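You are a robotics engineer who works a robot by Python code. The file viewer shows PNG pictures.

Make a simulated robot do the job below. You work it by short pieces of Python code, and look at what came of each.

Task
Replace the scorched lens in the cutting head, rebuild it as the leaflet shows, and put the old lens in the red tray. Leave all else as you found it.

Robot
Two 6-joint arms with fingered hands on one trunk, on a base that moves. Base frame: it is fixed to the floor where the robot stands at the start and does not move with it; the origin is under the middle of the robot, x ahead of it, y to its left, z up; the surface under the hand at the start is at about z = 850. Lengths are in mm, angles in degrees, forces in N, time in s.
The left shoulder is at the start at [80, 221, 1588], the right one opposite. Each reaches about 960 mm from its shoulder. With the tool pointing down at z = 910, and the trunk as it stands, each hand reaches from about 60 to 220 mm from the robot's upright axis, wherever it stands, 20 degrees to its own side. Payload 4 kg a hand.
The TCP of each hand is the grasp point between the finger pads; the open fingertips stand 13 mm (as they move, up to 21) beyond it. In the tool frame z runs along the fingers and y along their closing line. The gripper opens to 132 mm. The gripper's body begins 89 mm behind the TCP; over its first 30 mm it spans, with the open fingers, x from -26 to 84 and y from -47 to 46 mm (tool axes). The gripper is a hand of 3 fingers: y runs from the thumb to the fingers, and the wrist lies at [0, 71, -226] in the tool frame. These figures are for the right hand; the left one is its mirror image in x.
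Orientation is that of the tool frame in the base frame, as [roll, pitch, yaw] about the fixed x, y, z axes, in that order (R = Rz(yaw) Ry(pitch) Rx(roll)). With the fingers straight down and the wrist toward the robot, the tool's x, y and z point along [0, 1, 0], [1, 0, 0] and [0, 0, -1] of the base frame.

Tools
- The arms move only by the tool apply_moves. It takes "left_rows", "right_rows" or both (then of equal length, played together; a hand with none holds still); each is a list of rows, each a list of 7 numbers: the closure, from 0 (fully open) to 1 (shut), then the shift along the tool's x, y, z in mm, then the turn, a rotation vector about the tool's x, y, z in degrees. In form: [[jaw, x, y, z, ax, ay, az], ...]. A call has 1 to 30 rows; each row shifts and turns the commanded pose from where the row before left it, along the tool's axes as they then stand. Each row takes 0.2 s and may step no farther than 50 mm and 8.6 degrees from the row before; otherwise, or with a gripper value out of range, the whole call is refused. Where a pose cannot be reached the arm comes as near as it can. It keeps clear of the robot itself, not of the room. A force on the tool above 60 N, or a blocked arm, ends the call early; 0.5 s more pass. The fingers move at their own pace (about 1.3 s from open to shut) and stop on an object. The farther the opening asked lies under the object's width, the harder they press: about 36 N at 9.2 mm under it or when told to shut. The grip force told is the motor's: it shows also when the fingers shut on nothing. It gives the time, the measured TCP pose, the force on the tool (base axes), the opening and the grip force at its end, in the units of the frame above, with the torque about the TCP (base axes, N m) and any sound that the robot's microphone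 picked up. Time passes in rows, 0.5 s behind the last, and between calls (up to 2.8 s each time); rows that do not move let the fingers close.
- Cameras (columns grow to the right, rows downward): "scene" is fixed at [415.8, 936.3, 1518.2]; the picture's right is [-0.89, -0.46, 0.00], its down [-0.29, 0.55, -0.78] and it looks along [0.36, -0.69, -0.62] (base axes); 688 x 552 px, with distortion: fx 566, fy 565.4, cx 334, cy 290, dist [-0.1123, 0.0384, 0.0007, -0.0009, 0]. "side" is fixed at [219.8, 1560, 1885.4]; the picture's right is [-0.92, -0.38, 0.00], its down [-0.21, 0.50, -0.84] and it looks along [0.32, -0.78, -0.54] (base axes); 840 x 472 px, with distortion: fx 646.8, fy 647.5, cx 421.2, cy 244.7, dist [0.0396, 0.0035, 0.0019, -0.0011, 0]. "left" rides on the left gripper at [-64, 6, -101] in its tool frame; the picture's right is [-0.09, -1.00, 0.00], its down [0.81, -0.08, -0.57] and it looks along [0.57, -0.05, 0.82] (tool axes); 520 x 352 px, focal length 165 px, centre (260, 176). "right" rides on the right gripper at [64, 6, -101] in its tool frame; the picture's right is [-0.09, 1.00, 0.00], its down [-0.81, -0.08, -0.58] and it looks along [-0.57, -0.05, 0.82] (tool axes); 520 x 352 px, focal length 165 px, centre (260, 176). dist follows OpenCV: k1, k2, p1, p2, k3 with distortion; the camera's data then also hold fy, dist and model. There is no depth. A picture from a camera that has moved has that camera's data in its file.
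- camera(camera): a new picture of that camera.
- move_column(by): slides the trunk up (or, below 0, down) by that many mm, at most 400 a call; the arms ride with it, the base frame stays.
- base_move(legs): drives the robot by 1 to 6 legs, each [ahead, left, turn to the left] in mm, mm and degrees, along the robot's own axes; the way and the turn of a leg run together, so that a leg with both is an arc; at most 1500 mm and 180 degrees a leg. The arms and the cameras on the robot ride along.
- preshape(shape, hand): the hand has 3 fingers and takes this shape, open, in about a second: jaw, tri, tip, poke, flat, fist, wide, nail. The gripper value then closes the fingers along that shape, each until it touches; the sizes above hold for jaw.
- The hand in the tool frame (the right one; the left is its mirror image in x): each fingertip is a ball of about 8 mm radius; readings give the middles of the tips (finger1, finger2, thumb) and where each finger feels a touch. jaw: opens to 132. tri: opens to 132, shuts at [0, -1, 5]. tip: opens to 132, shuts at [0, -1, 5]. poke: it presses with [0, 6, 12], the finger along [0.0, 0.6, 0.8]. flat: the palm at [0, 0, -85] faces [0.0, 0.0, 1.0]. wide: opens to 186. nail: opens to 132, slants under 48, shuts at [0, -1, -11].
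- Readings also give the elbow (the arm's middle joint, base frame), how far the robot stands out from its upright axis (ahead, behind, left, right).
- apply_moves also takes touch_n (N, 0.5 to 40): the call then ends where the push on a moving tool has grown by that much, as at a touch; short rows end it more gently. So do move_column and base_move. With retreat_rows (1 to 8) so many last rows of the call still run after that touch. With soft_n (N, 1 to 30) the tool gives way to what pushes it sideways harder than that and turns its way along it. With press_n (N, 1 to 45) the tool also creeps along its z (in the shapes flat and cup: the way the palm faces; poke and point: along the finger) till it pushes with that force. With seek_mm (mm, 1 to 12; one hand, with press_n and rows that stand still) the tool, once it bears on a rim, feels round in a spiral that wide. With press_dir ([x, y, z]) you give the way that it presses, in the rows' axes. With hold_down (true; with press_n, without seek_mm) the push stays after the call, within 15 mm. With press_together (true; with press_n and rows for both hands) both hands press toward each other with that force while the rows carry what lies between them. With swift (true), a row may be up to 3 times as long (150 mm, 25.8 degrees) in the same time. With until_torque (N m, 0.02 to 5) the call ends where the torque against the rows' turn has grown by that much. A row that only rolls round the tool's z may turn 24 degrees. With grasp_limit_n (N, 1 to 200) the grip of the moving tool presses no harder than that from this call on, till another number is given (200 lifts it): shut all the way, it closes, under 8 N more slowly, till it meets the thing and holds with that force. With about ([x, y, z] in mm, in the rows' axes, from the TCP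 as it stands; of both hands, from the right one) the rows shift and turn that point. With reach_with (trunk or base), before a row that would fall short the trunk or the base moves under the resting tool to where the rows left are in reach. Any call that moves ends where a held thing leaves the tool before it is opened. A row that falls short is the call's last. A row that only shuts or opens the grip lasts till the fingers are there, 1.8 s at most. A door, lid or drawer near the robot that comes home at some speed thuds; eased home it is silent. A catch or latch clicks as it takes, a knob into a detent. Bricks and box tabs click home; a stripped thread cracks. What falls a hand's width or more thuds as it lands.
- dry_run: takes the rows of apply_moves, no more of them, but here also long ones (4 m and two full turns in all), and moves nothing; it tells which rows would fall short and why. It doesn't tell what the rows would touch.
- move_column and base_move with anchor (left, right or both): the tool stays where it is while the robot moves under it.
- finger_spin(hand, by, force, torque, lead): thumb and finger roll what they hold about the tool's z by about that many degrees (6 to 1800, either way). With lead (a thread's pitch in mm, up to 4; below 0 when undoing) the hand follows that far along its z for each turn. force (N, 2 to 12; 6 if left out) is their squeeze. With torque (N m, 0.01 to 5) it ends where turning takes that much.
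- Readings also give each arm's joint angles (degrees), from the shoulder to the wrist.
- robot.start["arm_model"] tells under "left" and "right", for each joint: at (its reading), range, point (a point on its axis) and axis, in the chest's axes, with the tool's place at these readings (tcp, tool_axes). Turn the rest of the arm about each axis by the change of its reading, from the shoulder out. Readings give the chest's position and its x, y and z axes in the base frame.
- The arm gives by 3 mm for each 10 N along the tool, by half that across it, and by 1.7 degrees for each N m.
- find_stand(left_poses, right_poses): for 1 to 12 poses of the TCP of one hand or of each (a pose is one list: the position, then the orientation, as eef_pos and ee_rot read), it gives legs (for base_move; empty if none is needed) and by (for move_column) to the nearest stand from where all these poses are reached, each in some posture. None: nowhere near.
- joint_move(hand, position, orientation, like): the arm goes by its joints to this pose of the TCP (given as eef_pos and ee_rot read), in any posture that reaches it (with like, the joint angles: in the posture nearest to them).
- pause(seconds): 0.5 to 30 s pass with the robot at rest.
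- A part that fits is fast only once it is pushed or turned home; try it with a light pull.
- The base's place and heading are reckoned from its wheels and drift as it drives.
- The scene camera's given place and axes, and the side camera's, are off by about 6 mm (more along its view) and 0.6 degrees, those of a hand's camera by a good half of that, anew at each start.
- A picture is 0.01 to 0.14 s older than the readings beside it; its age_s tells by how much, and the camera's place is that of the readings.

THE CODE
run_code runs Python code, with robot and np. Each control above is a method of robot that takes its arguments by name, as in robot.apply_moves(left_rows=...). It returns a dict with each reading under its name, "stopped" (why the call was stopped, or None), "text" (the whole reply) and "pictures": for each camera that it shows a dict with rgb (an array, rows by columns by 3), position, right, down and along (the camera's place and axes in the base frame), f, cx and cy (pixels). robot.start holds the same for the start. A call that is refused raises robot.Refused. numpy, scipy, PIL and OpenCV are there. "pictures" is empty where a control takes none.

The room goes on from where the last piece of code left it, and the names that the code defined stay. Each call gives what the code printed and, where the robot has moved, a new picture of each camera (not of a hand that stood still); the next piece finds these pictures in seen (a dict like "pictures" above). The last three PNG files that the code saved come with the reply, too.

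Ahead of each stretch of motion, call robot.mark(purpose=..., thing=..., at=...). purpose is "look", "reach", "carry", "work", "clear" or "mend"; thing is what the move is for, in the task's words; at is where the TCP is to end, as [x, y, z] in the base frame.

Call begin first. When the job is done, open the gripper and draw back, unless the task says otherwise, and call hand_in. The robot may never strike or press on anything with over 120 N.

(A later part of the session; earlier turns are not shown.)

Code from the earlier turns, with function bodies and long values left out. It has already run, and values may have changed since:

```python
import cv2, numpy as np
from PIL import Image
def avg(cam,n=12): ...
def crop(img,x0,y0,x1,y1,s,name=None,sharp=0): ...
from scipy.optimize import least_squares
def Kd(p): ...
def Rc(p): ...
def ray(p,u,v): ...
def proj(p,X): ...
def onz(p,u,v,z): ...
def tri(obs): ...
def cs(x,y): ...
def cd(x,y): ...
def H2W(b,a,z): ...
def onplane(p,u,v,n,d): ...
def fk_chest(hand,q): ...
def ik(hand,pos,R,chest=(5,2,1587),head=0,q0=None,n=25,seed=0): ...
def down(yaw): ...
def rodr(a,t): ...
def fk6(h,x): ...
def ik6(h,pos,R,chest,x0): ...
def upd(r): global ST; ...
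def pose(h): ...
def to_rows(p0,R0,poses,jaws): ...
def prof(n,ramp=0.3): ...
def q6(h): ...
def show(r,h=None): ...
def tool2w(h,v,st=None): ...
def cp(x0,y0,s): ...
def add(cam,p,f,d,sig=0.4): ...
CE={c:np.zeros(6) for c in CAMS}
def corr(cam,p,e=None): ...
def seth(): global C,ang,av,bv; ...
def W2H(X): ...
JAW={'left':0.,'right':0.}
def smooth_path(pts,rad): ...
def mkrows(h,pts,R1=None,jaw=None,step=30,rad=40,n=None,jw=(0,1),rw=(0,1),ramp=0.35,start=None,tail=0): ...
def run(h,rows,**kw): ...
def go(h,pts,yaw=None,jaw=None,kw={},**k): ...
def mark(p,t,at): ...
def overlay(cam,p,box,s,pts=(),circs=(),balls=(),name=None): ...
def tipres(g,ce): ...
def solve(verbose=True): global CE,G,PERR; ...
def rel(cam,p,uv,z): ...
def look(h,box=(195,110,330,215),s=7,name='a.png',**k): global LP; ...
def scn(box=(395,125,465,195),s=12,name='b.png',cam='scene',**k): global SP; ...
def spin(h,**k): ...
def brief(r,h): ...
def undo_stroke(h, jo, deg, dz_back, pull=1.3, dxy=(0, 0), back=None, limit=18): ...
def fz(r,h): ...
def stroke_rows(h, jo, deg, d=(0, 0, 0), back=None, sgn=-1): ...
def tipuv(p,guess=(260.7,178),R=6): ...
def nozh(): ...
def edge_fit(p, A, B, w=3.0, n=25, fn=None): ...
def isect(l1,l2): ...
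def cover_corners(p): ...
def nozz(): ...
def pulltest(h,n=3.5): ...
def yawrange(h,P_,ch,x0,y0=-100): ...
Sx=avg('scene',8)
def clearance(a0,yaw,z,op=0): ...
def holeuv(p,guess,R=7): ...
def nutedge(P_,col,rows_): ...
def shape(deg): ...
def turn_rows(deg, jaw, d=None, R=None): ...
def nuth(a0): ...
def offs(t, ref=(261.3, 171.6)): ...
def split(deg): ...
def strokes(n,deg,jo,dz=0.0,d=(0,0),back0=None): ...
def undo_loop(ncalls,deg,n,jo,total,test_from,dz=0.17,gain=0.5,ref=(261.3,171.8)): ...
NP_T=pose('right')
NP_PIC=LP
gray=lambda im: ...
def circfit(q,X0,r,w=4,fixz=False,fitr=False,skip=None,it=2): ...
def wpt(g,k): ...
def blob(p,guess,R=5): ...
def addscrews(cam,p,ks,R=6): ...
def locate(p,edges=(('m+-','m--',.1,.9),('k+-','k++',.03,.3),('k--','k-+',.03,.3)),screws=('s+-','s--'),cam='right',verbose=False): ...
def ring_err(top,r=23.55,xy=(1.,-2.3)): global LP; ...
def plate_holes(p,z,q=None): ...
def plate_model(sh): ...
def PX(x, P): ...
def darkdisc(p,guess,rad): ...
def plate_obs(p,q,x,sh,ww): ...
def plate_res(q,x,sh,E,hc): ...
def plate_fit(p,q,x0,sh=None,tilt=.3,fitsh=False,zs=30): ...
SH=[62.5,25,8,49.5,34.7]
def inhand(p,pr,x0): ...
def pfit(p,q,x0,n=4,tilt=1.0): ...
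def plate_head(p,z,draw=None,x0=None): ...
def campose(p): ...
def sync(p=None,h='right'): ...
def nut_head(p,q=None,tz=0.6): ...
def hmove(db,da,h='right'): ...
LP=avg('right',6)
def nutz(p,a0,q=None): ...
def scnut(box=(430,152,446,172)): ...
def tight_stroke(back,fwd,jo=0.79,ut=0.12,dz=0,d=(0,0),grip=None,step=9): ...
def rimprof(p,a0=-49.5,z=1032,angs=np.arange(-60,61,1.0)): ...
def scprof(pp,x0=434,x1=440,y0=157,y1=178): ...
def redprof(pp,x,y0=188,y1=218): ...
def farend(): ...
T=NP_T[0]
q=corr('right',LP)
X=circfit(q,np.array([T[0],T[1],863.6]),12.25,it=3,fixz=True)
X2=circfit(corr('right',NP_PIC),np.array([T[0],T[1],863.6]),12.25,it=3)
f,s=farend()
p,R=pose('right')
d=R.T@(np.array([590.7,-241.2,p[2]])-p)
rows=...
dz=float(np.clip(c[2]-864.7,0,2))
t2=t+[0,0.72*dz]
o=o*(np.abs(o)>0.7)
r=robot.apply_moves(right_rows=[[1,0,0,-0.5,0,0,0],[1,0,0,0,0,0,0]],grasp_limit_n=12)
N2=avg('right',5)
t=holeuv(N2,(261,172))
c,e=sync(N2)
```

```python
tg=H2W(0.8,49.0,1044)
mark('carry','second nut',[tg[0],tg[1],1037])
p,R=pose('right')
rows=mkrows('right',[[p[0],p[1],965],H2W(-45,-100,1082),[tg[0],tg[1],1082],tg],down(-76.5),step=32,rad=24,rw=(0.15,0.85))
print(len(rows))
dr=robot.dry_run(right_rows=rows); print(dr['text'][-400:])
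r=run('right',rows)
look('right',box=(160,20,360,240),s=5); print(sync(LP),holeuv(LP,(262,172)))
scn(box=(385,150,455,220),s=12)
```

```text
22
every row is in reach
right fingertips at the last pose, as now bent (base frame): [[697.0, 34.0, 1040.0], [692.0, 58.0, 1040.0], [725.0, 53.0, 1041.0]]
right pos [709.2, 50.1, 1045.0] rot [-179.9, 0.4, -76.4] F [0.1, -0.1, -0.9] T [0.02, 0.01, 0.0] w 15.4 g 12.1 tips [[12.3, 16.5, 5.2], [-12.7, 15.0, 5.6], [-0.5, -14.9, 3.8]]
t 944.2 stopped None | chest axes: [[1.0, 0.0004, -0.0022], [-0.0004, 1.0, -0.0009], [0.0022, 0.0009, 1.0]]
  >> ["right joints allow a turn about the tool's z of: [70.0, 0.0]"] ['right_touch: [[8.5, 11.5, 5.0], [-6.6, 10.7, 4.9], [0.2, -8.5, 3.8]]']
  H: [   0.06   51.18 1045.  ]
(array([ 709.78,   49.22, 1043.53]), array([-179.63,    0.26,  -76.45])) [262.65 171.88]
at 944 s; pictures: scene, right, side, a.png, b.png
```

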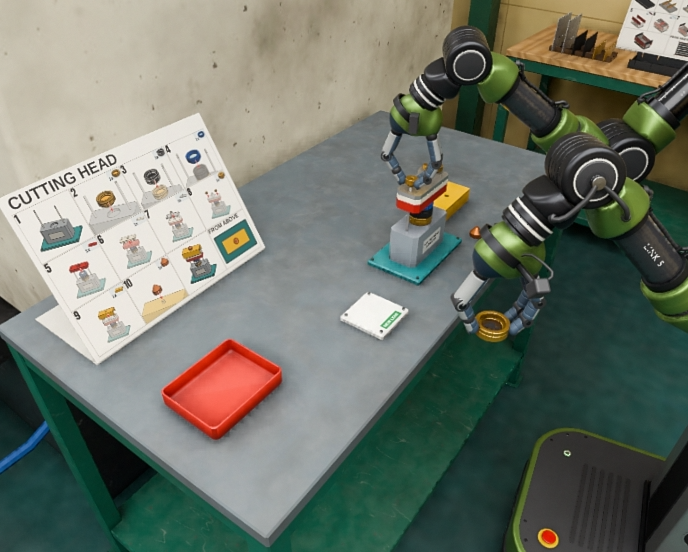

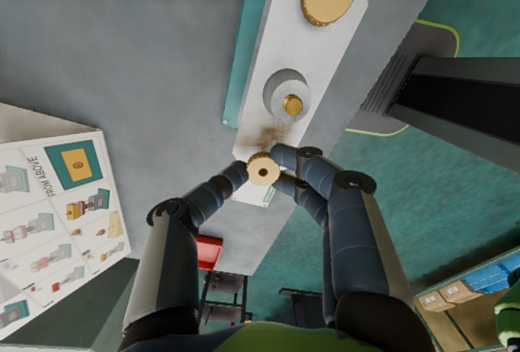

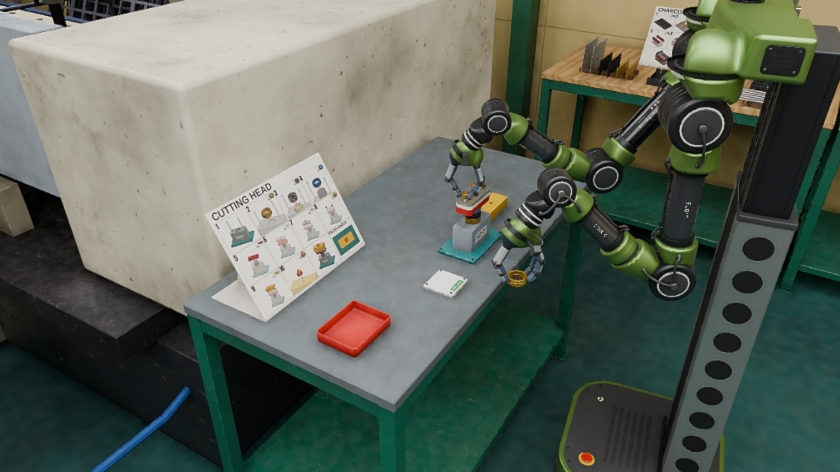

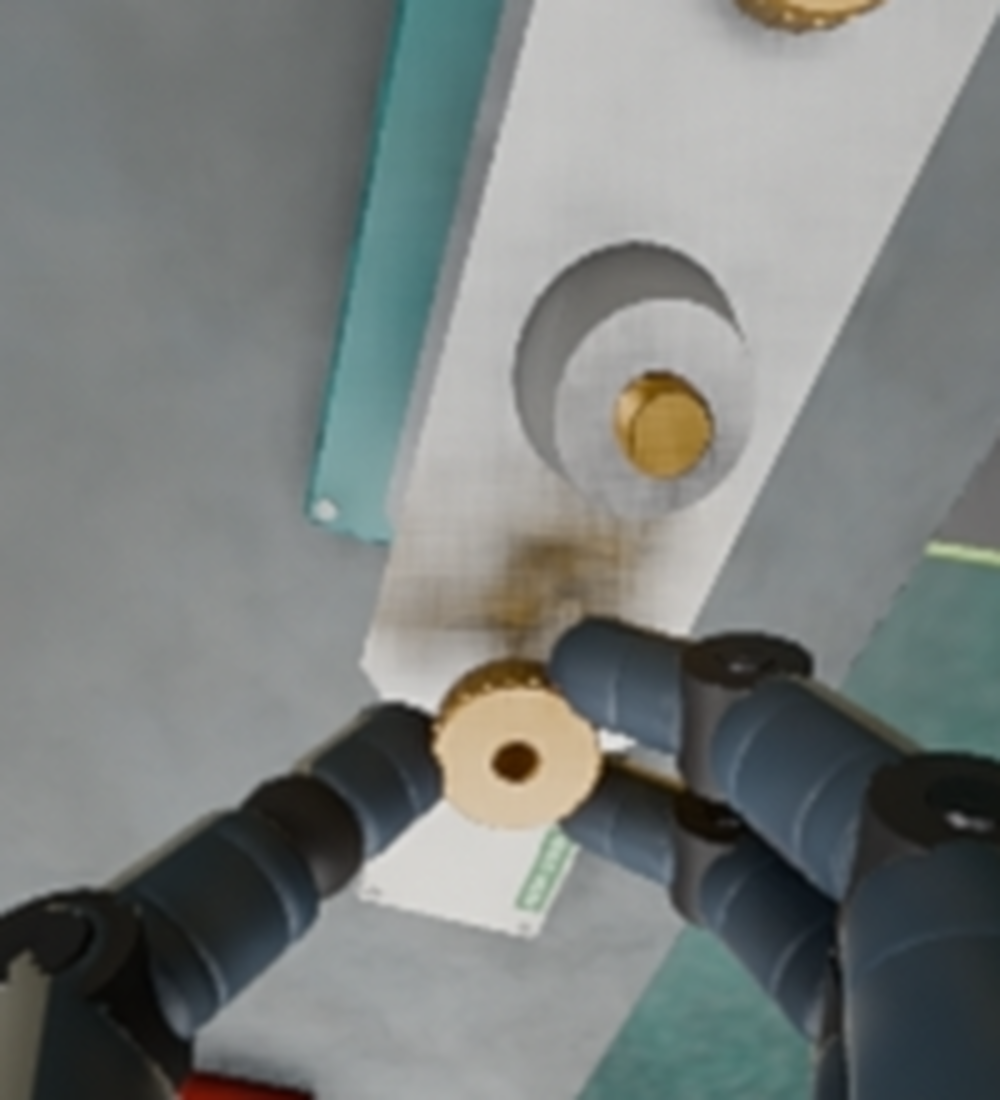

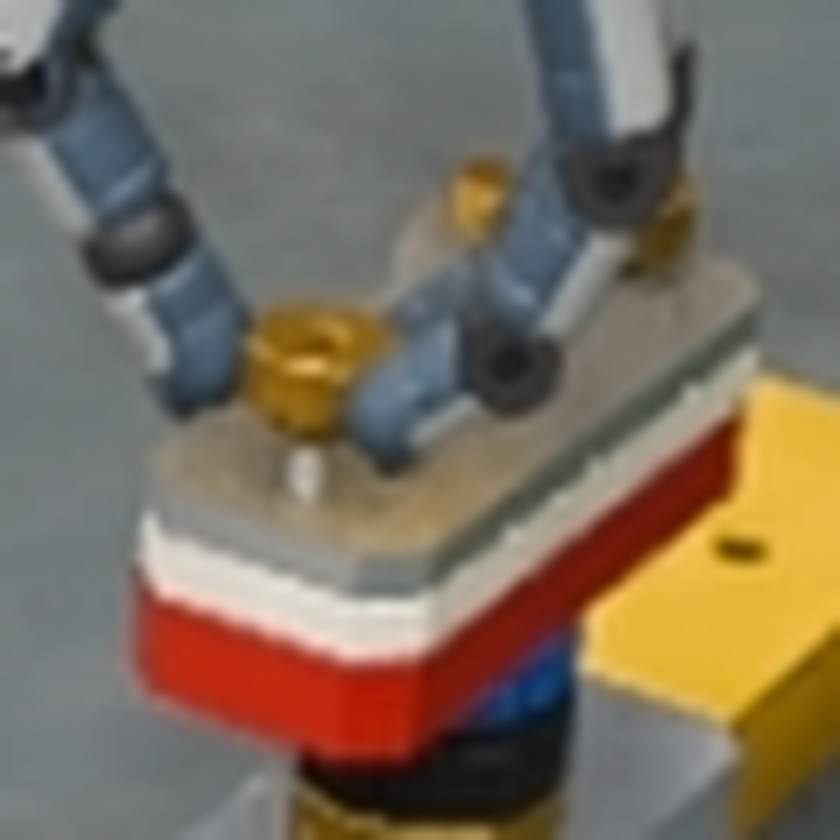

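```python
def edge_pts(p,q,Xs,Ns,ww,ch=2,sign=0):
    # Xs: world points on an edge, Ns: world points a little along it
    im=cv2.GaussianBlur(p['rgb'].astype(np.float32),(0,0),.45); out=[]; H_,W_=im.shape[:2]
    U=proj(q,Xs); V=proj(q,Ns)
    for i,(u,v) in enumerate(zip(U,V)):
        if not(ww+1<u[0]<W_-ww-2 and ww+1<u[1]<H_-ww-2): continue
        d=(v-u)/np.linalg.norm(v-u); n=np.array([d[1],-d[0]]); ss=np.arange(-ww,ww+.01,.1); xy=(u+ss[:,None]*n).astype(np.float32)
        val=cv2.remap(im,xy[None,:,0],xy[None,:,1],cv2.INTER_CUBIC)[0]
        g=np.abs(np.gradient(cv2.GaussianBlur(val[:,None,ch],(1,0),sigmaX=0,sigmaY=2)[:,0])); j=g.argmax()
        if g[j]>0.9 and 0<j<len(ss)-1: out.append((i,n,u+n*ss[j]))
    return out
def circ(c,r,ang):
    t=np.radians(ang); return np.array(c)+r*np.c_[np.cos(t),np.sin(t),0*t]
def locate2(p,draw=None,screw='s++'):
    e=np.zeros(6); x=np.array([0,0,1019,0,0,0.]); rr=[15.5,13.,4.]
    def feats(x,rr):
        F=[]
        aa=np.linspace(-48,45,24)
        for b_ in(25,-25):
            a_=aa if b_>0 else aa[aa<28]
            P_=np.c_[b_+0*a_,a_,0*a_]; F.append((PX(x,P_),PX(x,P_+[0,1,0]),.4))
        an=np.arange(0,360,10.); pc=lambda r,z,an:(PX(x,circ([0,0,z],r,an)),PX(x,circ([0,0,z],r,an+2)),.3)
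        an2=np.arange(-100,40,8.); F.append(pc(rr[0],0,an2))
        an3=np.arange(-130,-20,8.); F.append(pc(rr[1],24.5,an3))
        an4=np.arange(20,160,8.); c=H2W(0.2,-49.3,1032.6); F.append((circ(c,12.25,an4),circ(c,12.25,an4+2),.5))
        return F
    for ww in (4,2.5,1.6):
        q=corr('right',p,CE['right']+e); O=[edge_pts(p,q,A,B,ww) for A,B,_ in feats(x,rr)]
        S=blob(p,proj(q,wpt(G,screw))[0],5) if screw else None
        def f(v):
            q=corr('right',p,CE['right']+v[:6]); r=[]
            for (A,B,sg),o in zip(feats(v[6:12],v[12:15]),O):
                if o: r+=list(((proj(q,A[[k[0] for k in o]])-[k[2] for k in o])*[k[1] for k in o]).sum(1)/sg)
            if screw: r+=list((proj(q,wpt(G,screw))[0]-S)/.2)
            return np.r_[r,v[:3]/1.2,v[3:6]/.12,(v[6:12]-[0,0,1019,0,0,0.3])/[.4,.4,.4,.4,.2,.3],(v[12:15]-[15.5,13,4])/2]
        s=least_squares(f,np.r_[e,x,rr],loss='soft_l1'); e,x,rr=s.x[:6],s.x[6:12],s.x[12:15]
    print('loc2',e,'plate',x,rr,np.sqrt(np.mean(s.fun**2)).round(2),[len(o) for o in O])
    q=corr('right',p,CE['right']+e)
    if draw:
        im=crop(p['rgb'],200,0,380,200,6).copy(); f2=lambda uv:tuple(int(v) for v in ((np.array(uv)-[200,0]+.5)*6-.5))
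        for A,B,_ in feats(x,rr):
            for u in proj(q,A): cv2.circle(im,f2(u),2,(255,0,255),-1)
        for X in [H2W(0,49.5,1025.6),H2W(0,49.5,1019),PX(x,[0,0,34.7])[0],wpt(G,'s++')]+list(PX(x,plate_model(SH))): cv2.drawMarker(im,f2(proj(q,X)[0]),(0,255,0),cv2.MARKER_CROSS,12,1)
        Image.fromarray(im).save(draw)
    return q,x
q,x=locate2(LP,'a.png'); nut_head(LP,q,tz=0.6); print(W2H(PX(x,[0,49.5,0])[0]))
nut_head(LP,corr('right',LP),tz=0.6)
X=circfit(corr('right',N2),np.array([591,-242.5,864.]),12.25,w=2.5,it=3); print(X,campose(N2)[0])
```

```text
loc2 [-0.91 -0.55  0.09 -0.08 -0.12 -0.03] plate [   0.25    0.63 1018.73   -0.42   -0.61    0.42] [15.72 11.82  4.  ] 0.92 [18, 19, 18, 13, 16]
 nut [262.68 171.94] [  -0.01   50.77 1042.55] circle [   0.63   49.28 1045.4 ] (0.2256670212806302, 60)
[   0.61   50.12 1019.1 ]
 nut [262.68 171.94] [  -0.83   51.15 1042.93] circle [  -0.15   49.58 1045.91] (0.21903446856377595, 60)
(array([ 589.21, -244.16,  867.09]), 12.25, 0.1271357088630758, 60) [ 590.75 -244.39  865.21]
at 944 s; pictures: a.png
```

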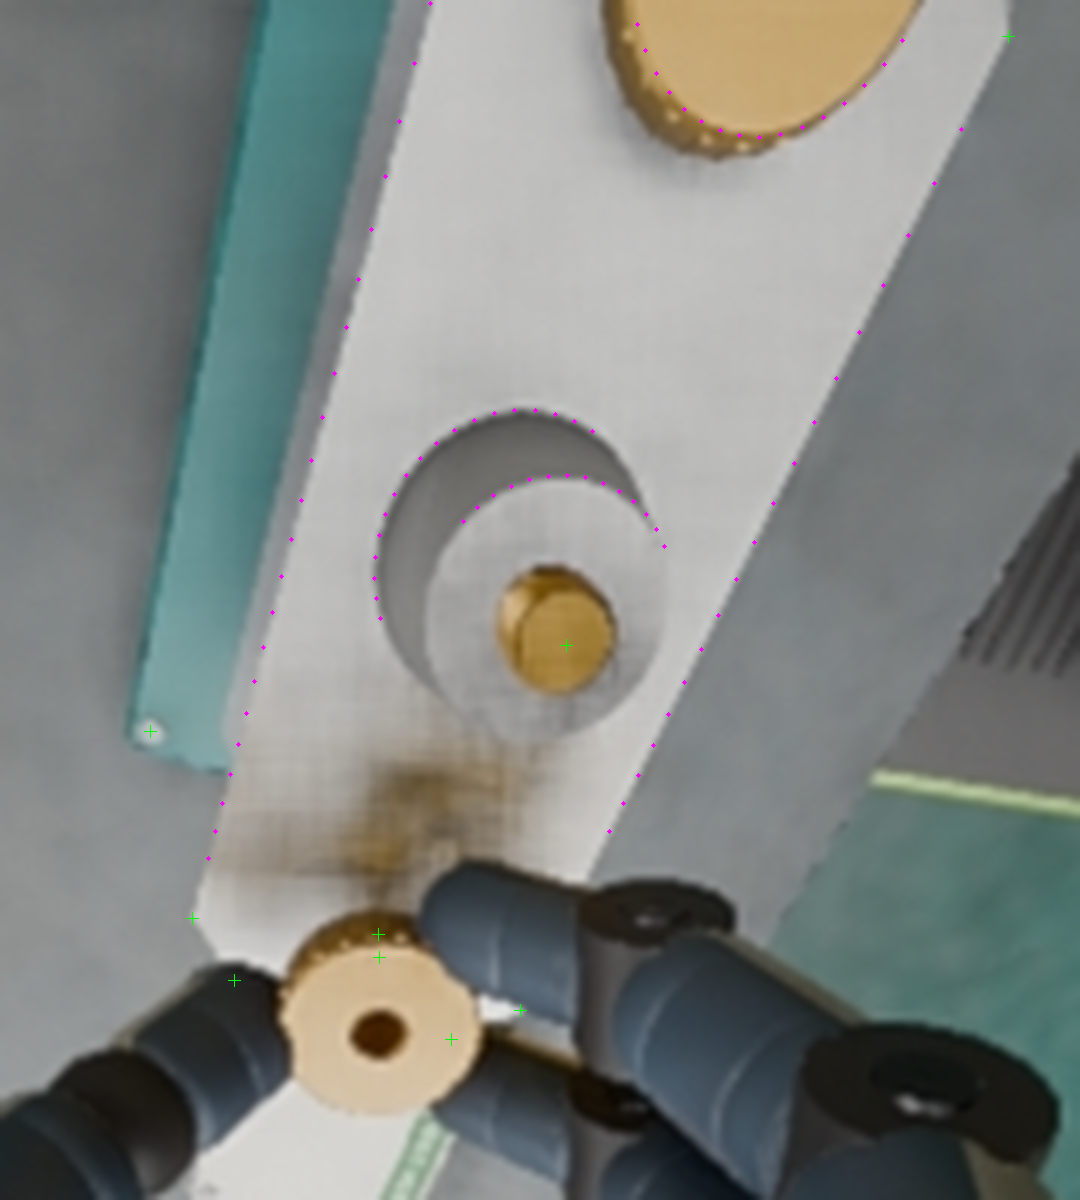

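```python
r=robot.apply_moves(right_rows=[[1,0,0,1.5,0,0,0]]*2+[[1,0,0,1.0,0,0,0]]*7,touch_n=3); brief(r,'right')
look('right',box=(200,110,320,240),s=7); print(sync(LP)); q,x=locate2(LP); nut_head(LP,q,tz=-0.6)
scn(box=(385,150,455,220),s=12)
```

```text
pos [708.8, 50.2, 1036.6] yaw -76.4 F [-0.6, -0.3, -0.9] Tz 0.04 w 15.9 g 12.1 touch [[7.7, 11.4, 4.8], [-7.2, 10.2, 4.2], [0.0, -9.2, 3.8]] t 946.4 stopped in row 9 (right hand): the force on the tool changed by as much as was asked; the commanded pose now lies on the row's line, as far along as the tool got 
(array([ 708.52,   49.44, 1036.13]), array([-179.7 ,    0.35,  -76.37]))
loc2 [-1.42 -0.36  0.16 -0.22 -0.05 -0.  ] plate [   0.24    0.69 1018.29   -0.34    0.01    0.41] [15.74 14.34  4.  ] 0.94 [20, 19, 18, 3, 14]
 nut [261.57 172.74] [   0.21   50.98 1036.39] circle [   0.11   51.55 1035.63] (0.172199463670351, 60)
at 946 s; pictures: scene, right, side, a.png, b.png
```

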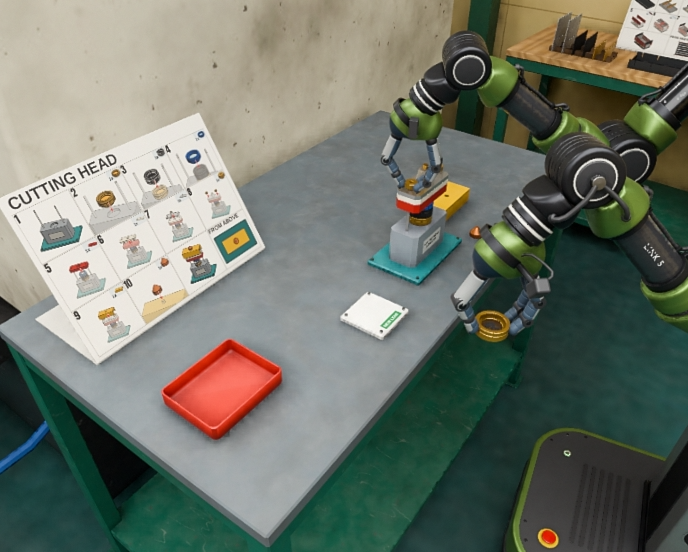

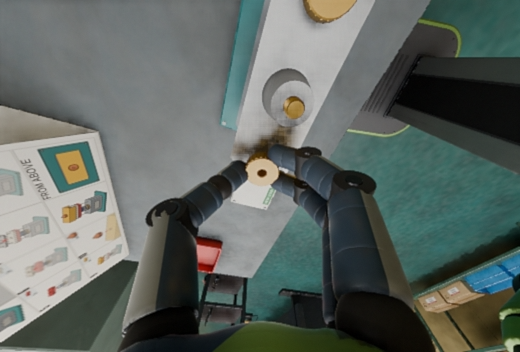

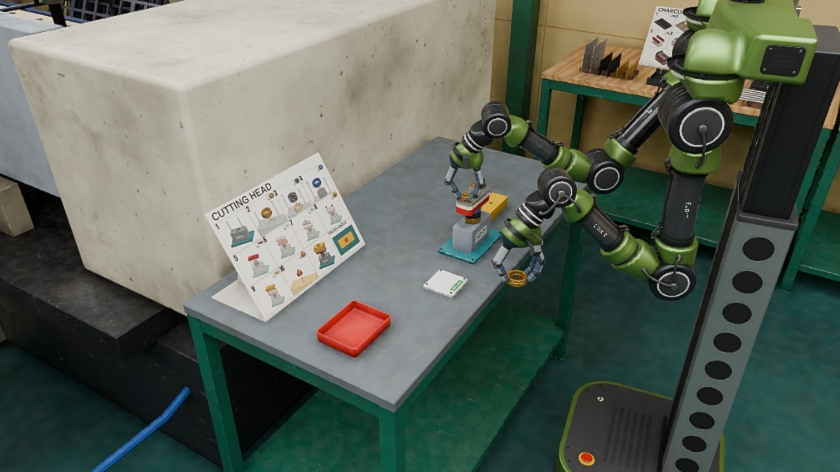

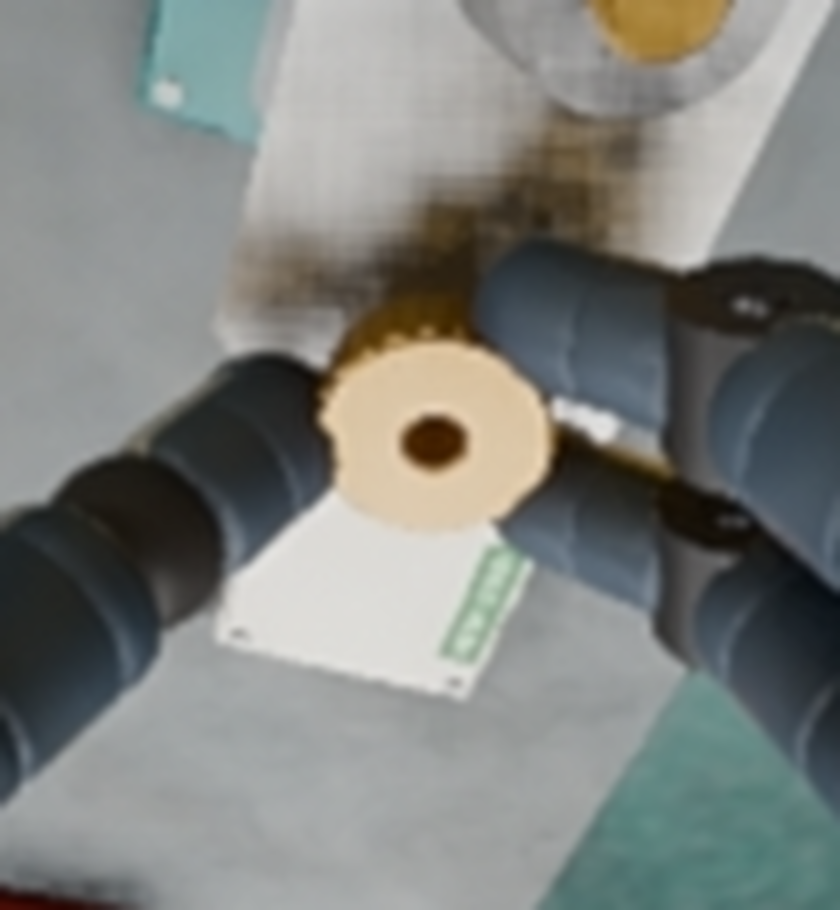

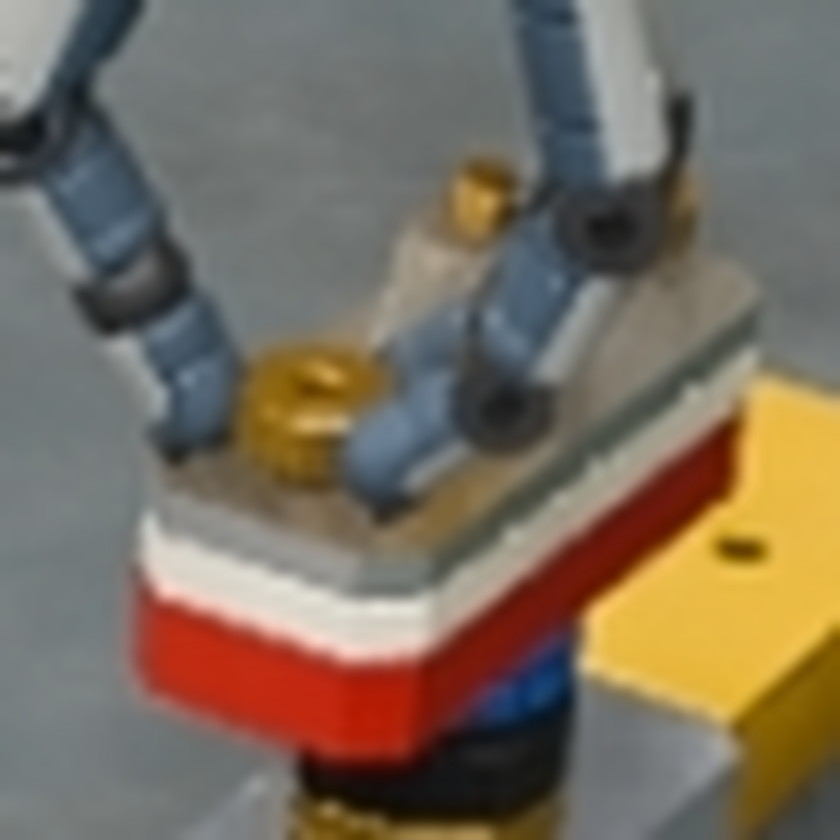

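```python
mark('work','second nut',[708.7,49.4,1033])
r=robot.apply_moves(right_rows=[[1,0,0,0,0,0,0]]+[[1,0,0,0,0,0,a] for a in (6,11,13,14,13,11,6)],press_n=3); brief(r,'right'); NT2=74
p=avg('right',4); t=holeuv(p,(262,172)); print(sync(p),t)
F=np.array(r['right_wrist_force'])
if r['stopped'] is None and abs(t[0]-262)<2.5 and abs(t[1]-172.5)<2.5 and sync(p)[0][2]<1038:
    rows=[[0.79,0,0,0,0,0,0]]+[[0.79,0,0,0,0,0,-a] for a in split(74)]
    r=robot.apply_moves(right_rows=rows); JAW['right']=0.79; brief(r,'right')
look('right',box=(200,110,320,240),s=7); print(sync(LP)); q,x=locate2(LP); nut_head(LP,q,tz=-0.6)
scn(box=(385,150,455,220),s=12)
for pp in (Sx,SP): print(scprof(pp,408,414,172,196))
```

```text
pos [708.9, 49.2, 1035.5] yaw -150.2 F [-3.4, -4.2, 2.7] Tz 0.02 w 15.8 g 12.6 touch [[8.0, 10.9, 5.3], [-7.7, 10.2, 4.2], [-0.1, -10.8, 3.9]] t 948.5 None 
(array([ 708.85,   46.59, 1036.66]), array([-179.96,   -0.04, -150.32])) [261.23 172.55]
 pos [707.8, 49.4, 1034.6] yaw -76.6 F [0.8, 0.0, 0.0] Tz -0.01 w 27.4 g 0.0 touch None t 952.3 None 
(array([ 710.16,   48.18, 1035.53]), array([-179.65,   -0.01,  -76.65]))
loc2 [ 0.16 -0.69  0.85 -0.07 -0.06 -0.02] plate [   0.19   -0.01 1019.06   -0.53   -0.16    0.52] [15.75 11.54  4.  ] 0.56 [21, 18, 18, 13, 13]
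 nut [261.45 174.73] [  -0.11   51.72 1035.04] circle [   0.27   50.68 1036.89] (0.1744319718757792, 60)
[-1 -1 -1 -1 -1  0  1  3  8 19 30 30 50 42 34 30 44 52 46 36 30  9  4  2]
[-1 -1 -1 -1  0  4 13 27 37 40 56 46 34 29 46 49 44 40 34 14 11  9  7  3]
at 952 s; pictures: scene, right, side, a.png, b.png
```

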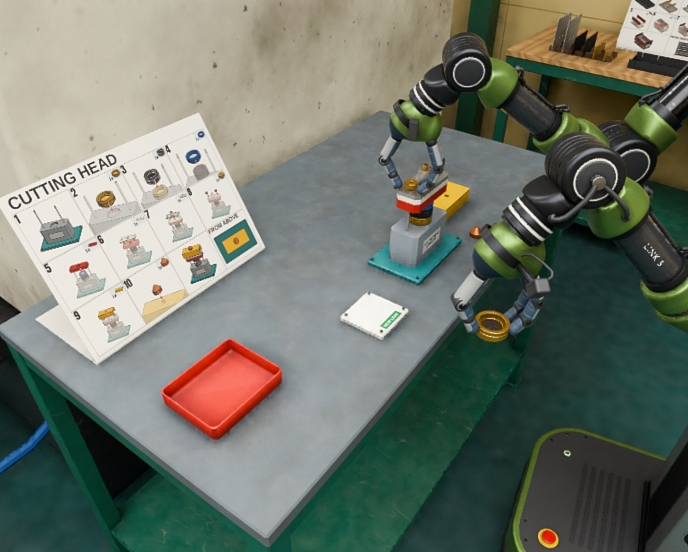

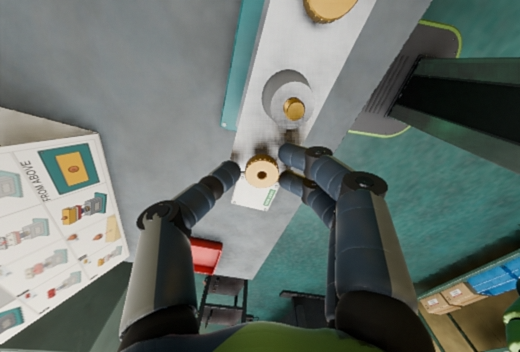

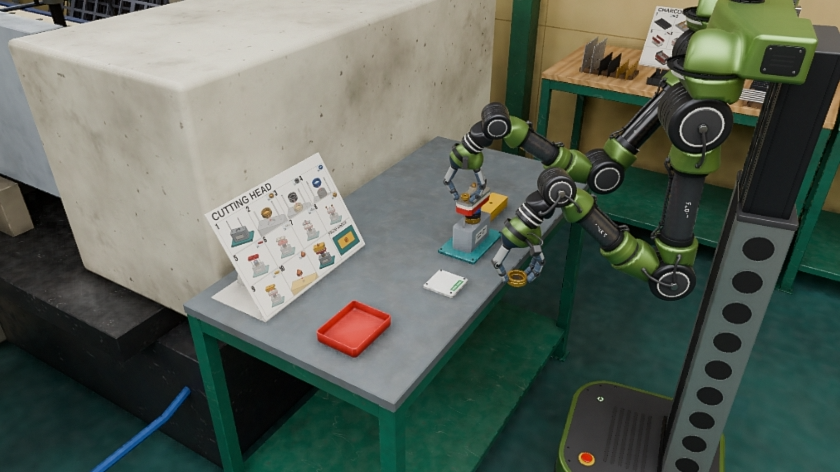

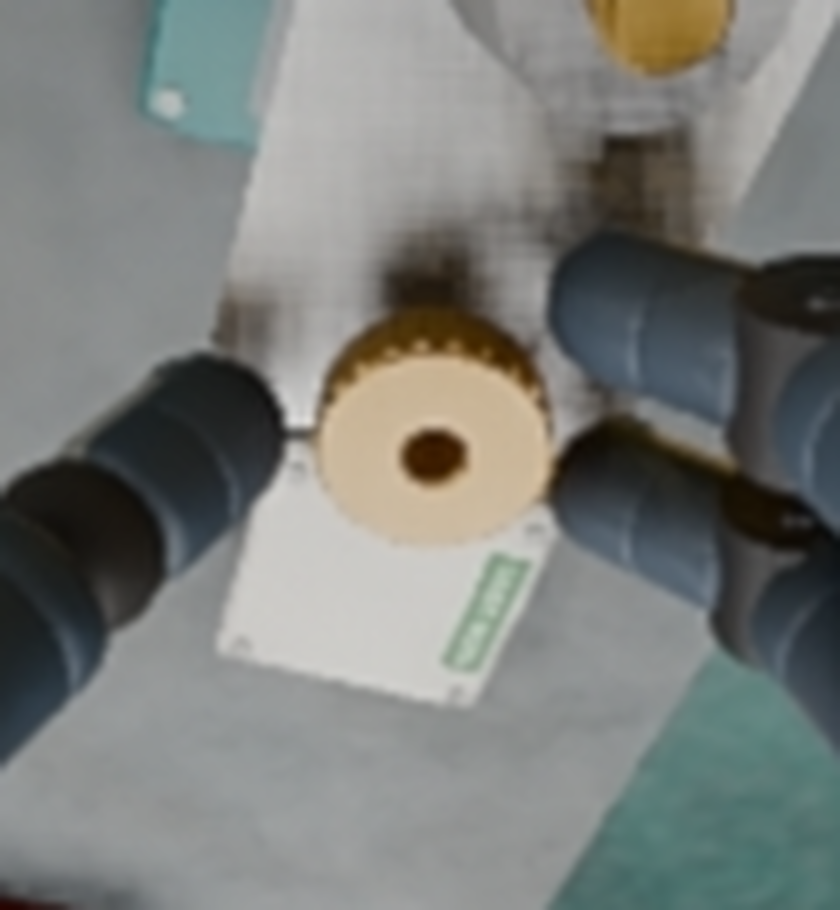

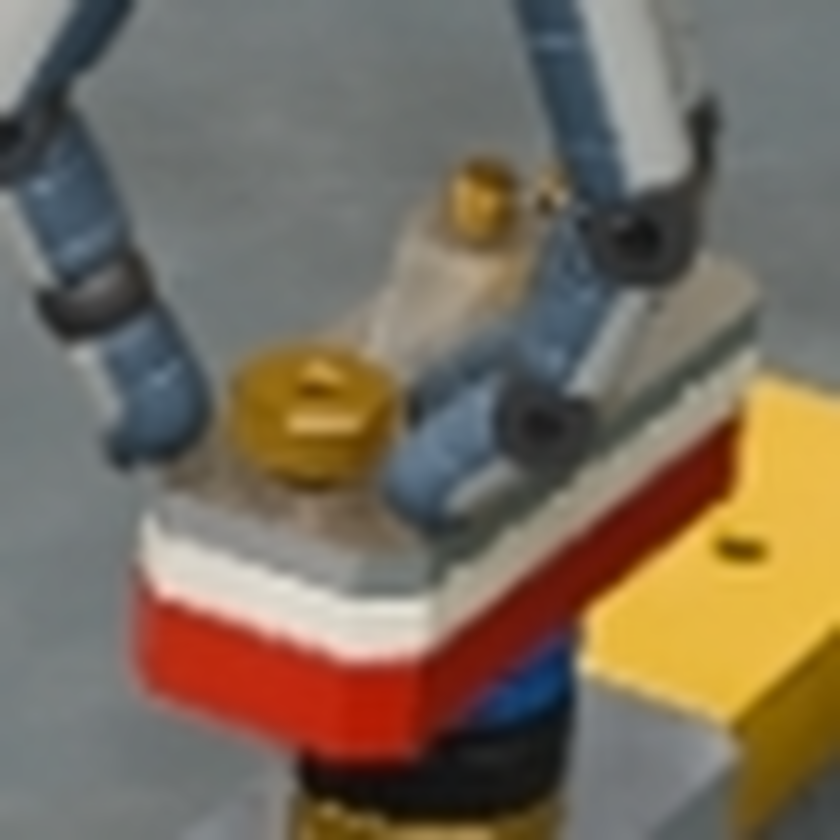

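```python
rows=[[1,0,0,0,0,0,0]]+[[1,0,0,0,0,0,a] for a in split(74)]+strokes(2,74,0.79,dz=-0.05)
r=robot.apply_moves(right_rows=rows); JAW['right']=1; brief(r,'right'); NT2+=222
for i in range(5):
    p=avg('right',4); t=holeuv(p,(262,172)); print(NT2,sync(p)[0],t)
    if r['stopped'] or abs(r['right_torque'][2])>0.11 or r['right_wrist_force'][2]>4 or abs(t[0]-261.6)>2.5 or abs(t[1]-173.3)>3: break
    r=robot.apply_moves(right_rows=strokes(2,74,0.79,dz=-0.05)); brief(r,'right'); NT2+=148
look('right',box=(200,110,320,240),s=7); print(NT2,sync(LP)[0],holeuv(LP,(262,172)))
f,s=farend(); print(f)
scn(box=(385,150,455,220),s=12)
```

```text
pos [710.2, 47.2, 1034.4] yaw -150.4 F [-3.1, -4.6, 0.5] Tz 0.07 w 17.2 g 12.0 touch [[7.2, 12.4, 5.5], [-7.5, 9.9, 5.3], [1.5, -10.4, 2.6]] t 962.2 None 
296 [ 707.8    47.23 1034.15] [261.88 174.09]
 pos [710.2, 47.1, 1034.6] yaw -150.2 F [-2.7, -4.6, 0.1] Tz 0.04 w 15.5 g 12.1 touch [[7.6, 11.9, 4.9], [-7.9, 10.2, 5.3], [0.8, -9.5, 3.1]] t 971.4 None 
444 [ 708.14   46.22 1033.64] [261.92 173.65]
 pos [709.4, 47.8, 1032.9] yaw -150.4 F [-3.5, -4.5, -0.9] Tz 0.03 w 14.9 g 12.3 touch [[8.0, 12.2, 4.8], [-7.0, 10.1, 4.8], [0.2, -9.2, 4.2]] t 980.1 None 
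592 [ 708.43   46.68 1033.04] [262.3  173.63]
 pos [708.8, 47.7, 1033.4] yaw -150.6 F [-3.2, -5.0, -0.2] Tz 0.06 w 15.9 g 12.6 touch [[8.0, 11.9, 5.8], [-6.8, 11.3, 5.1], [-0.9, -10.2, 3.5]] t 990.0 None 
740 [ 708.38   46.88 1032.8 ] [262.02 174.26]
 pos [709.6, 48.3, 1032.8] yaw -150.5 F [-0.9, -4.3, 0.3] Tz 0.01 w 16.9 g 12.0 touch [[8.0, 10.9, 4.7], [-7.1, 11.9, 4.0], [-0.7, -9.7, 3.3]] t 998.9 None 
888 [ 708.92   46.37 1033.2 ] [262.77 172.8 ]
 pos [709.5, 48.7, 1033.0] yaw -150.7 F [-3.8, -4.2, -0.4] Tz 0.03 w 16.4 g 12.1 touch [[8.9, 10.6, 4.9], [-6.4, 11.9, 4.9], [-0.9, -10.5, 3.6]] t 1008.0 None 
1036 [ 708.88   47.61 1033.18] [262.25 172.1 ]
[0.62 0.61 0.32 0.73 0.36]
at 1008 s; pictures: scene, right, side, a.png, b.png
```

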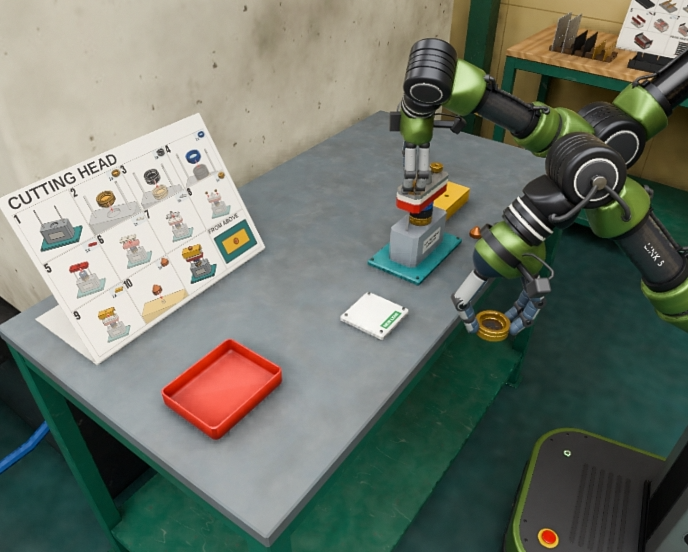

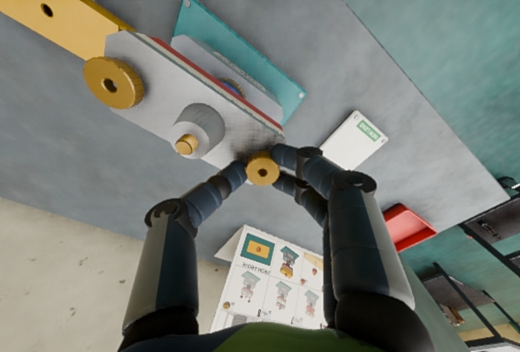

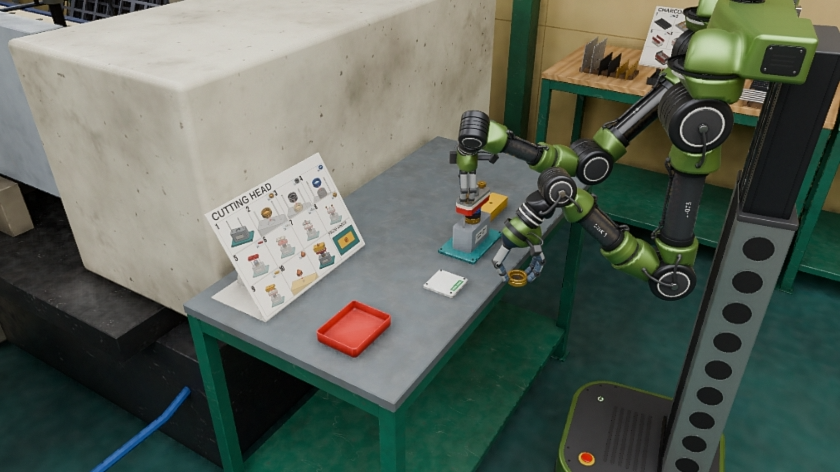

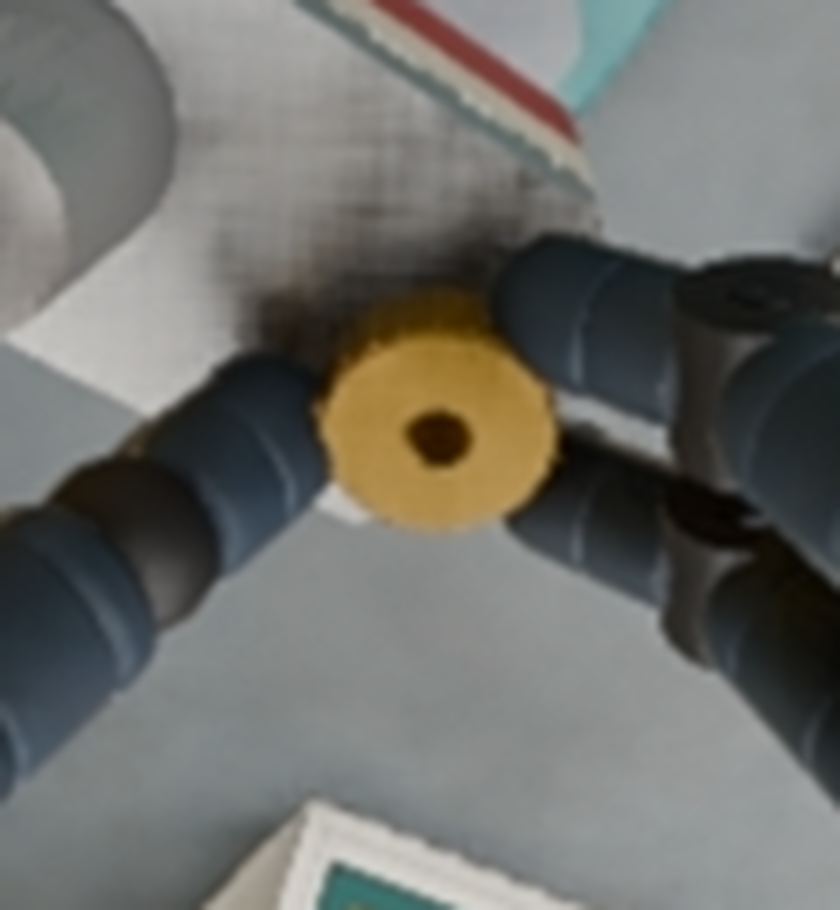

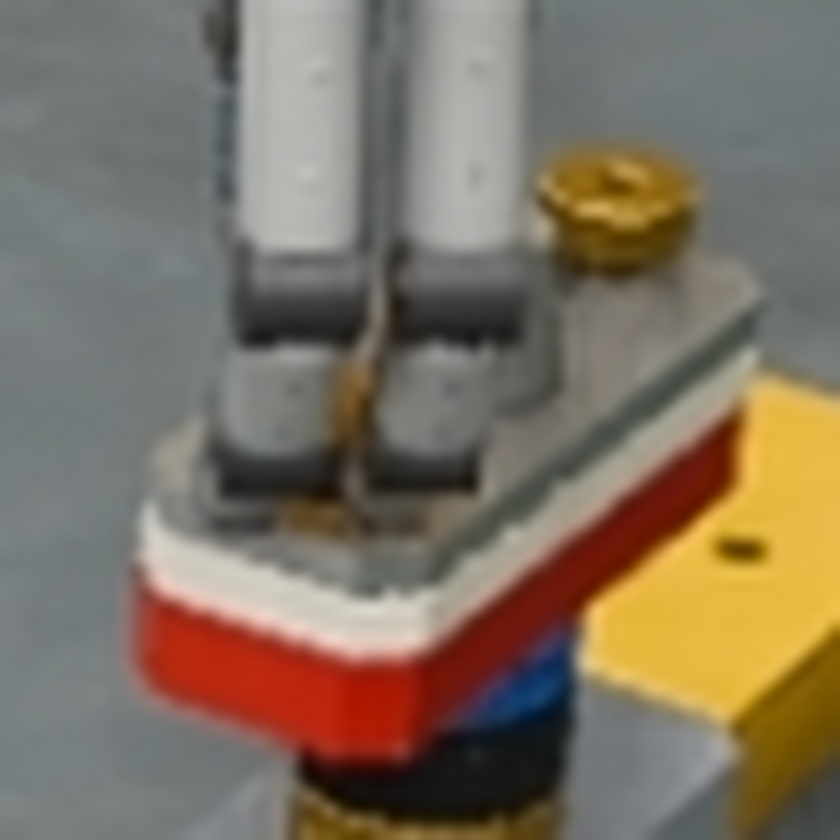

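```python
for i in range(4):
    r=robot.apply_moves(right_rows=strokes(2,74,0.79,dz=0.1 if i<3 else 0)); brief(r,'right'); NT2+=148
    p=avg('right',4); t=holeuv(p,(262,172)); print(NT2,sync(p)[0],t,farend()[0])
    if r['stopped'] or abs(r['right_torque'][2])>0.11 or r['right_wrist_force'][2]>4 or abs(t[0]-261.6)>2.5 or abs(t[1]-172)>3: break
look('right',box=(200,110,320,240),s=7)
```

```text
pos [709.6, 48.8, 1032.9] yaw -150.7 F [-3.6, -4.3, -0.1] Tz 0.03 w 17.4 g 11.8 touch [[9.2, 11.9, 5.2], [-10.0, 10.1, 5.2], [2.1, -9.5, 4.4]] t 1017.1 None 
1184 [ 708.93   47.66 1033.09] [262.17 171.73] [0.61 0.61 0.34 0.76 0.47]
 pos [709.6, 47.3, 1033.9] yaw -150.4 F [-3.8, -5.6, 0.2] Tz 0.04 w 17.6 g 11.6 touch [[7.3, 11.9, 5.2], [-7.7, 10.0, 3.8], [0.4, -10.0, 2.6]] t 1025.8 None 
1332 [ 707.09   46.31 1033.68] [262.01 172.6 ] [0.62 0.61 0.32 0.75 0.5 ]
 pos [709.7, 47.0, 1034.4] yaw -150.4 F [-3.2, -5.3, 0.6] Tz 0.05 w 16.5 g 11.7 touch [[6.8, 12.0, 4.7], [-6.8, 10.8, 4.1], [-0.2, -9.3, 3.7]] t 1035.2 None 
1480 [ 707.3    46.77 1032.25] [262.56 171.96] [0.61 0.58 0.26 0.65 0.52]
 pos [709.6, 47.5, 1034.3] yaw -150.7 F [-2.2, -2.7, -0.4] Tz 0.03 w 16.2 g 11.9 touch [[8.5, 10.4, 5.0], [-6.8, 11.1, 4.9], [-0.4, -10.2, 3.1]] t 1044.8 None 
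1628 [ 708.35   46.54 1033.94] [261.78 171.67] [0.44 0.39 0.12 0.55 0.51]
at 1045 s; pictures: scene, side, a.png
```

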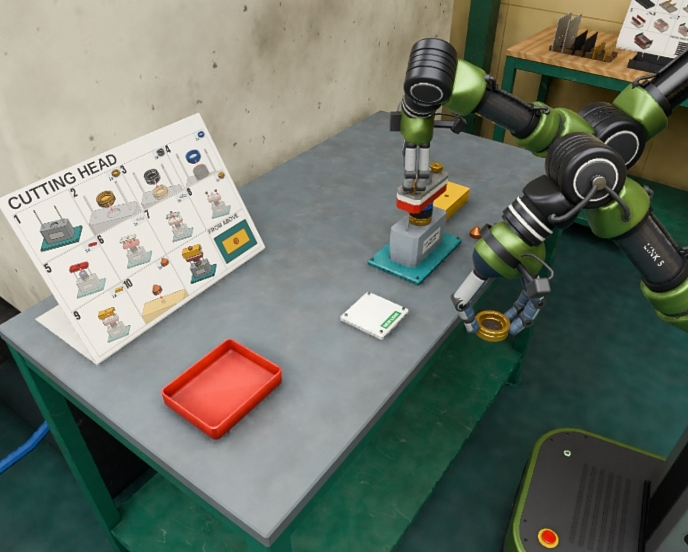

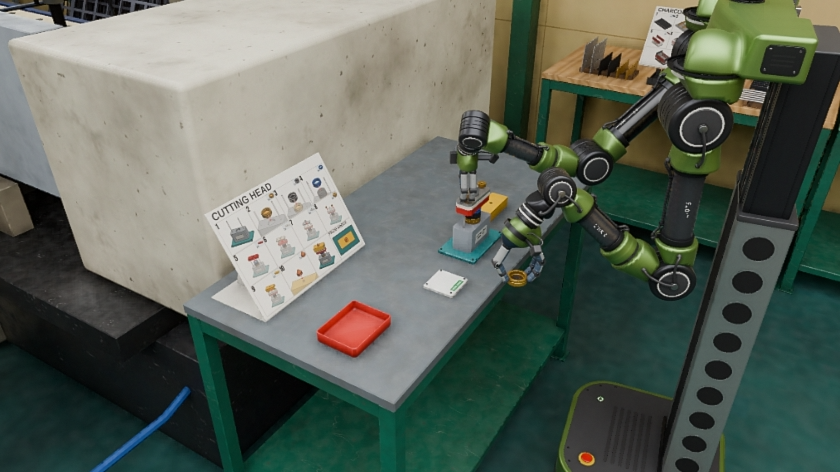

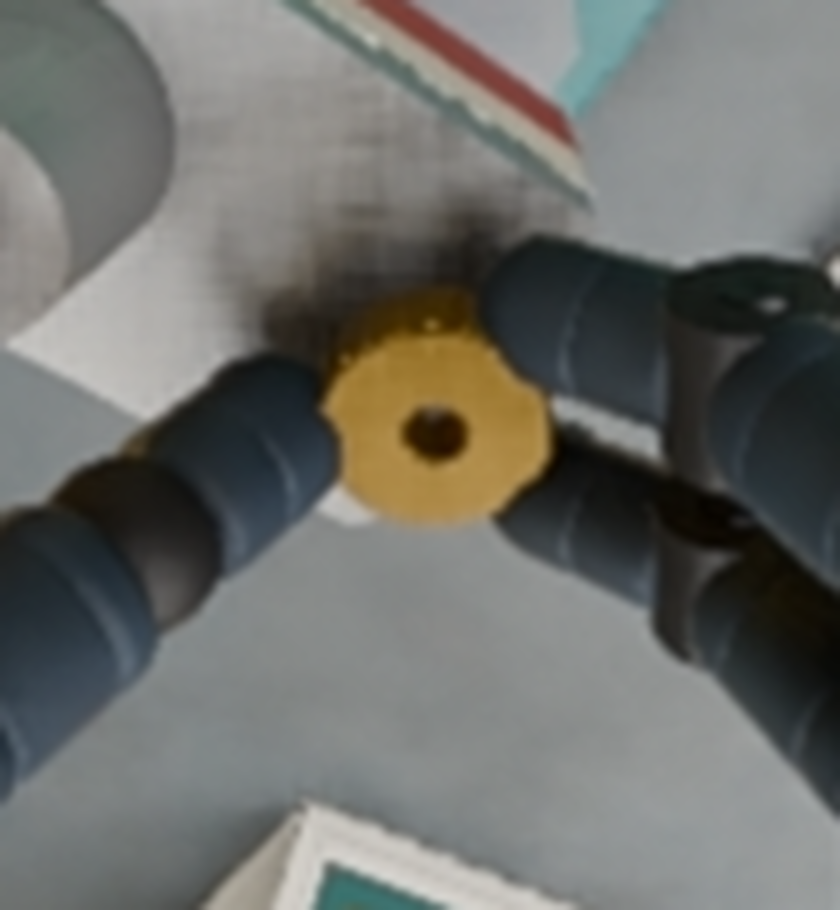

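```python
for i in range(4):
    r,da=tight_stroke(74,74,step=11,grip=16,ut=0.12,dz=-0.1); NT2+=da
    p=avg('right',4); t=holeuv(p,(262,172)); print(round(NT2),sync(p)[0],t,farend()[0])
    if r['stopped'] or r['right_torque'][2]>0.11: break
look('right',box=(200,110,320,240),s=7)
f,s=farend(); Image.fromarray(np.hstack([crop(pp['rgb'],390,155,455,235,10) for pp in (Sx,s)])).save('b.png')
```

```text
from yaw -76.3 T0 0.04
 pos [709.1, 47.8, 1033.1] yaw -150.5 F [-3.1, -5.5, 0.4] Tz 0.03 w 17.0 g 15.9 touch [[6.5, 12.2, 4.6], [-7.4, 10.1, 5.1], [1.4, -10.1, 2.8]] t 1050.5 None 
1702 [ 708.23   48.04 1033.97] [261.85 171.64] [0.32 0.3  0.03 0.56 0.57]
 from yaw -76.6 T0 -0.02
 pos [708.8, 48.2, 1033.1] yaw -150.6 F [-0.4, -6.0, 0.0] Tz 0.04 w 12.9 g 15.9 touch [[8.7, 10.3, 3.8], [-8.2, 10.2, 3.8], [-0.6, -9.9, 2.4]] t 1056.2 None 
1776 [ 708.24   46.81 1033.1 ] [262.47 172.13] [ 0.28  0.22 -0.06  0.46  0.55]
 from yaw -76.5 T0 0.06
 pos [709.4, 47.5, 1033.1] yaw -150.4 F [-3.7, -4.6, 0.5] Tz 0.06 w 18.3 g 16.0 touch [[6.7, 10.5, 4.9], [-7.9, 10.7, 4.4], [0.2, -9.4, 2.8]] t 1063.0 None 
1850 [ 708.17   46.92 1033.62] [262.59 172.42] [ 0.2   0.18 -0.13  0.4   0.53]
 from yaw -76.5 T0 0.05
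 pos [710.3, 47.5, 1032.3] yaw -150.2 F [-2.5, -4.5, 0.0] Tz 0.1 w 15.5 g 15.6 touch [[7.5, 11.3, 5.6], [-7.1, 11.5, 5.4], [-0.8, -9.6, 4.5]] t 1069.4 None 
1924 [ 707.65   48.32 1032.6 ] [262.75 171.66] [ 0.12  0.11 -0.16  0.4   0.51]
at 1069 s; pictures: scene, side, a.png, b.png
```

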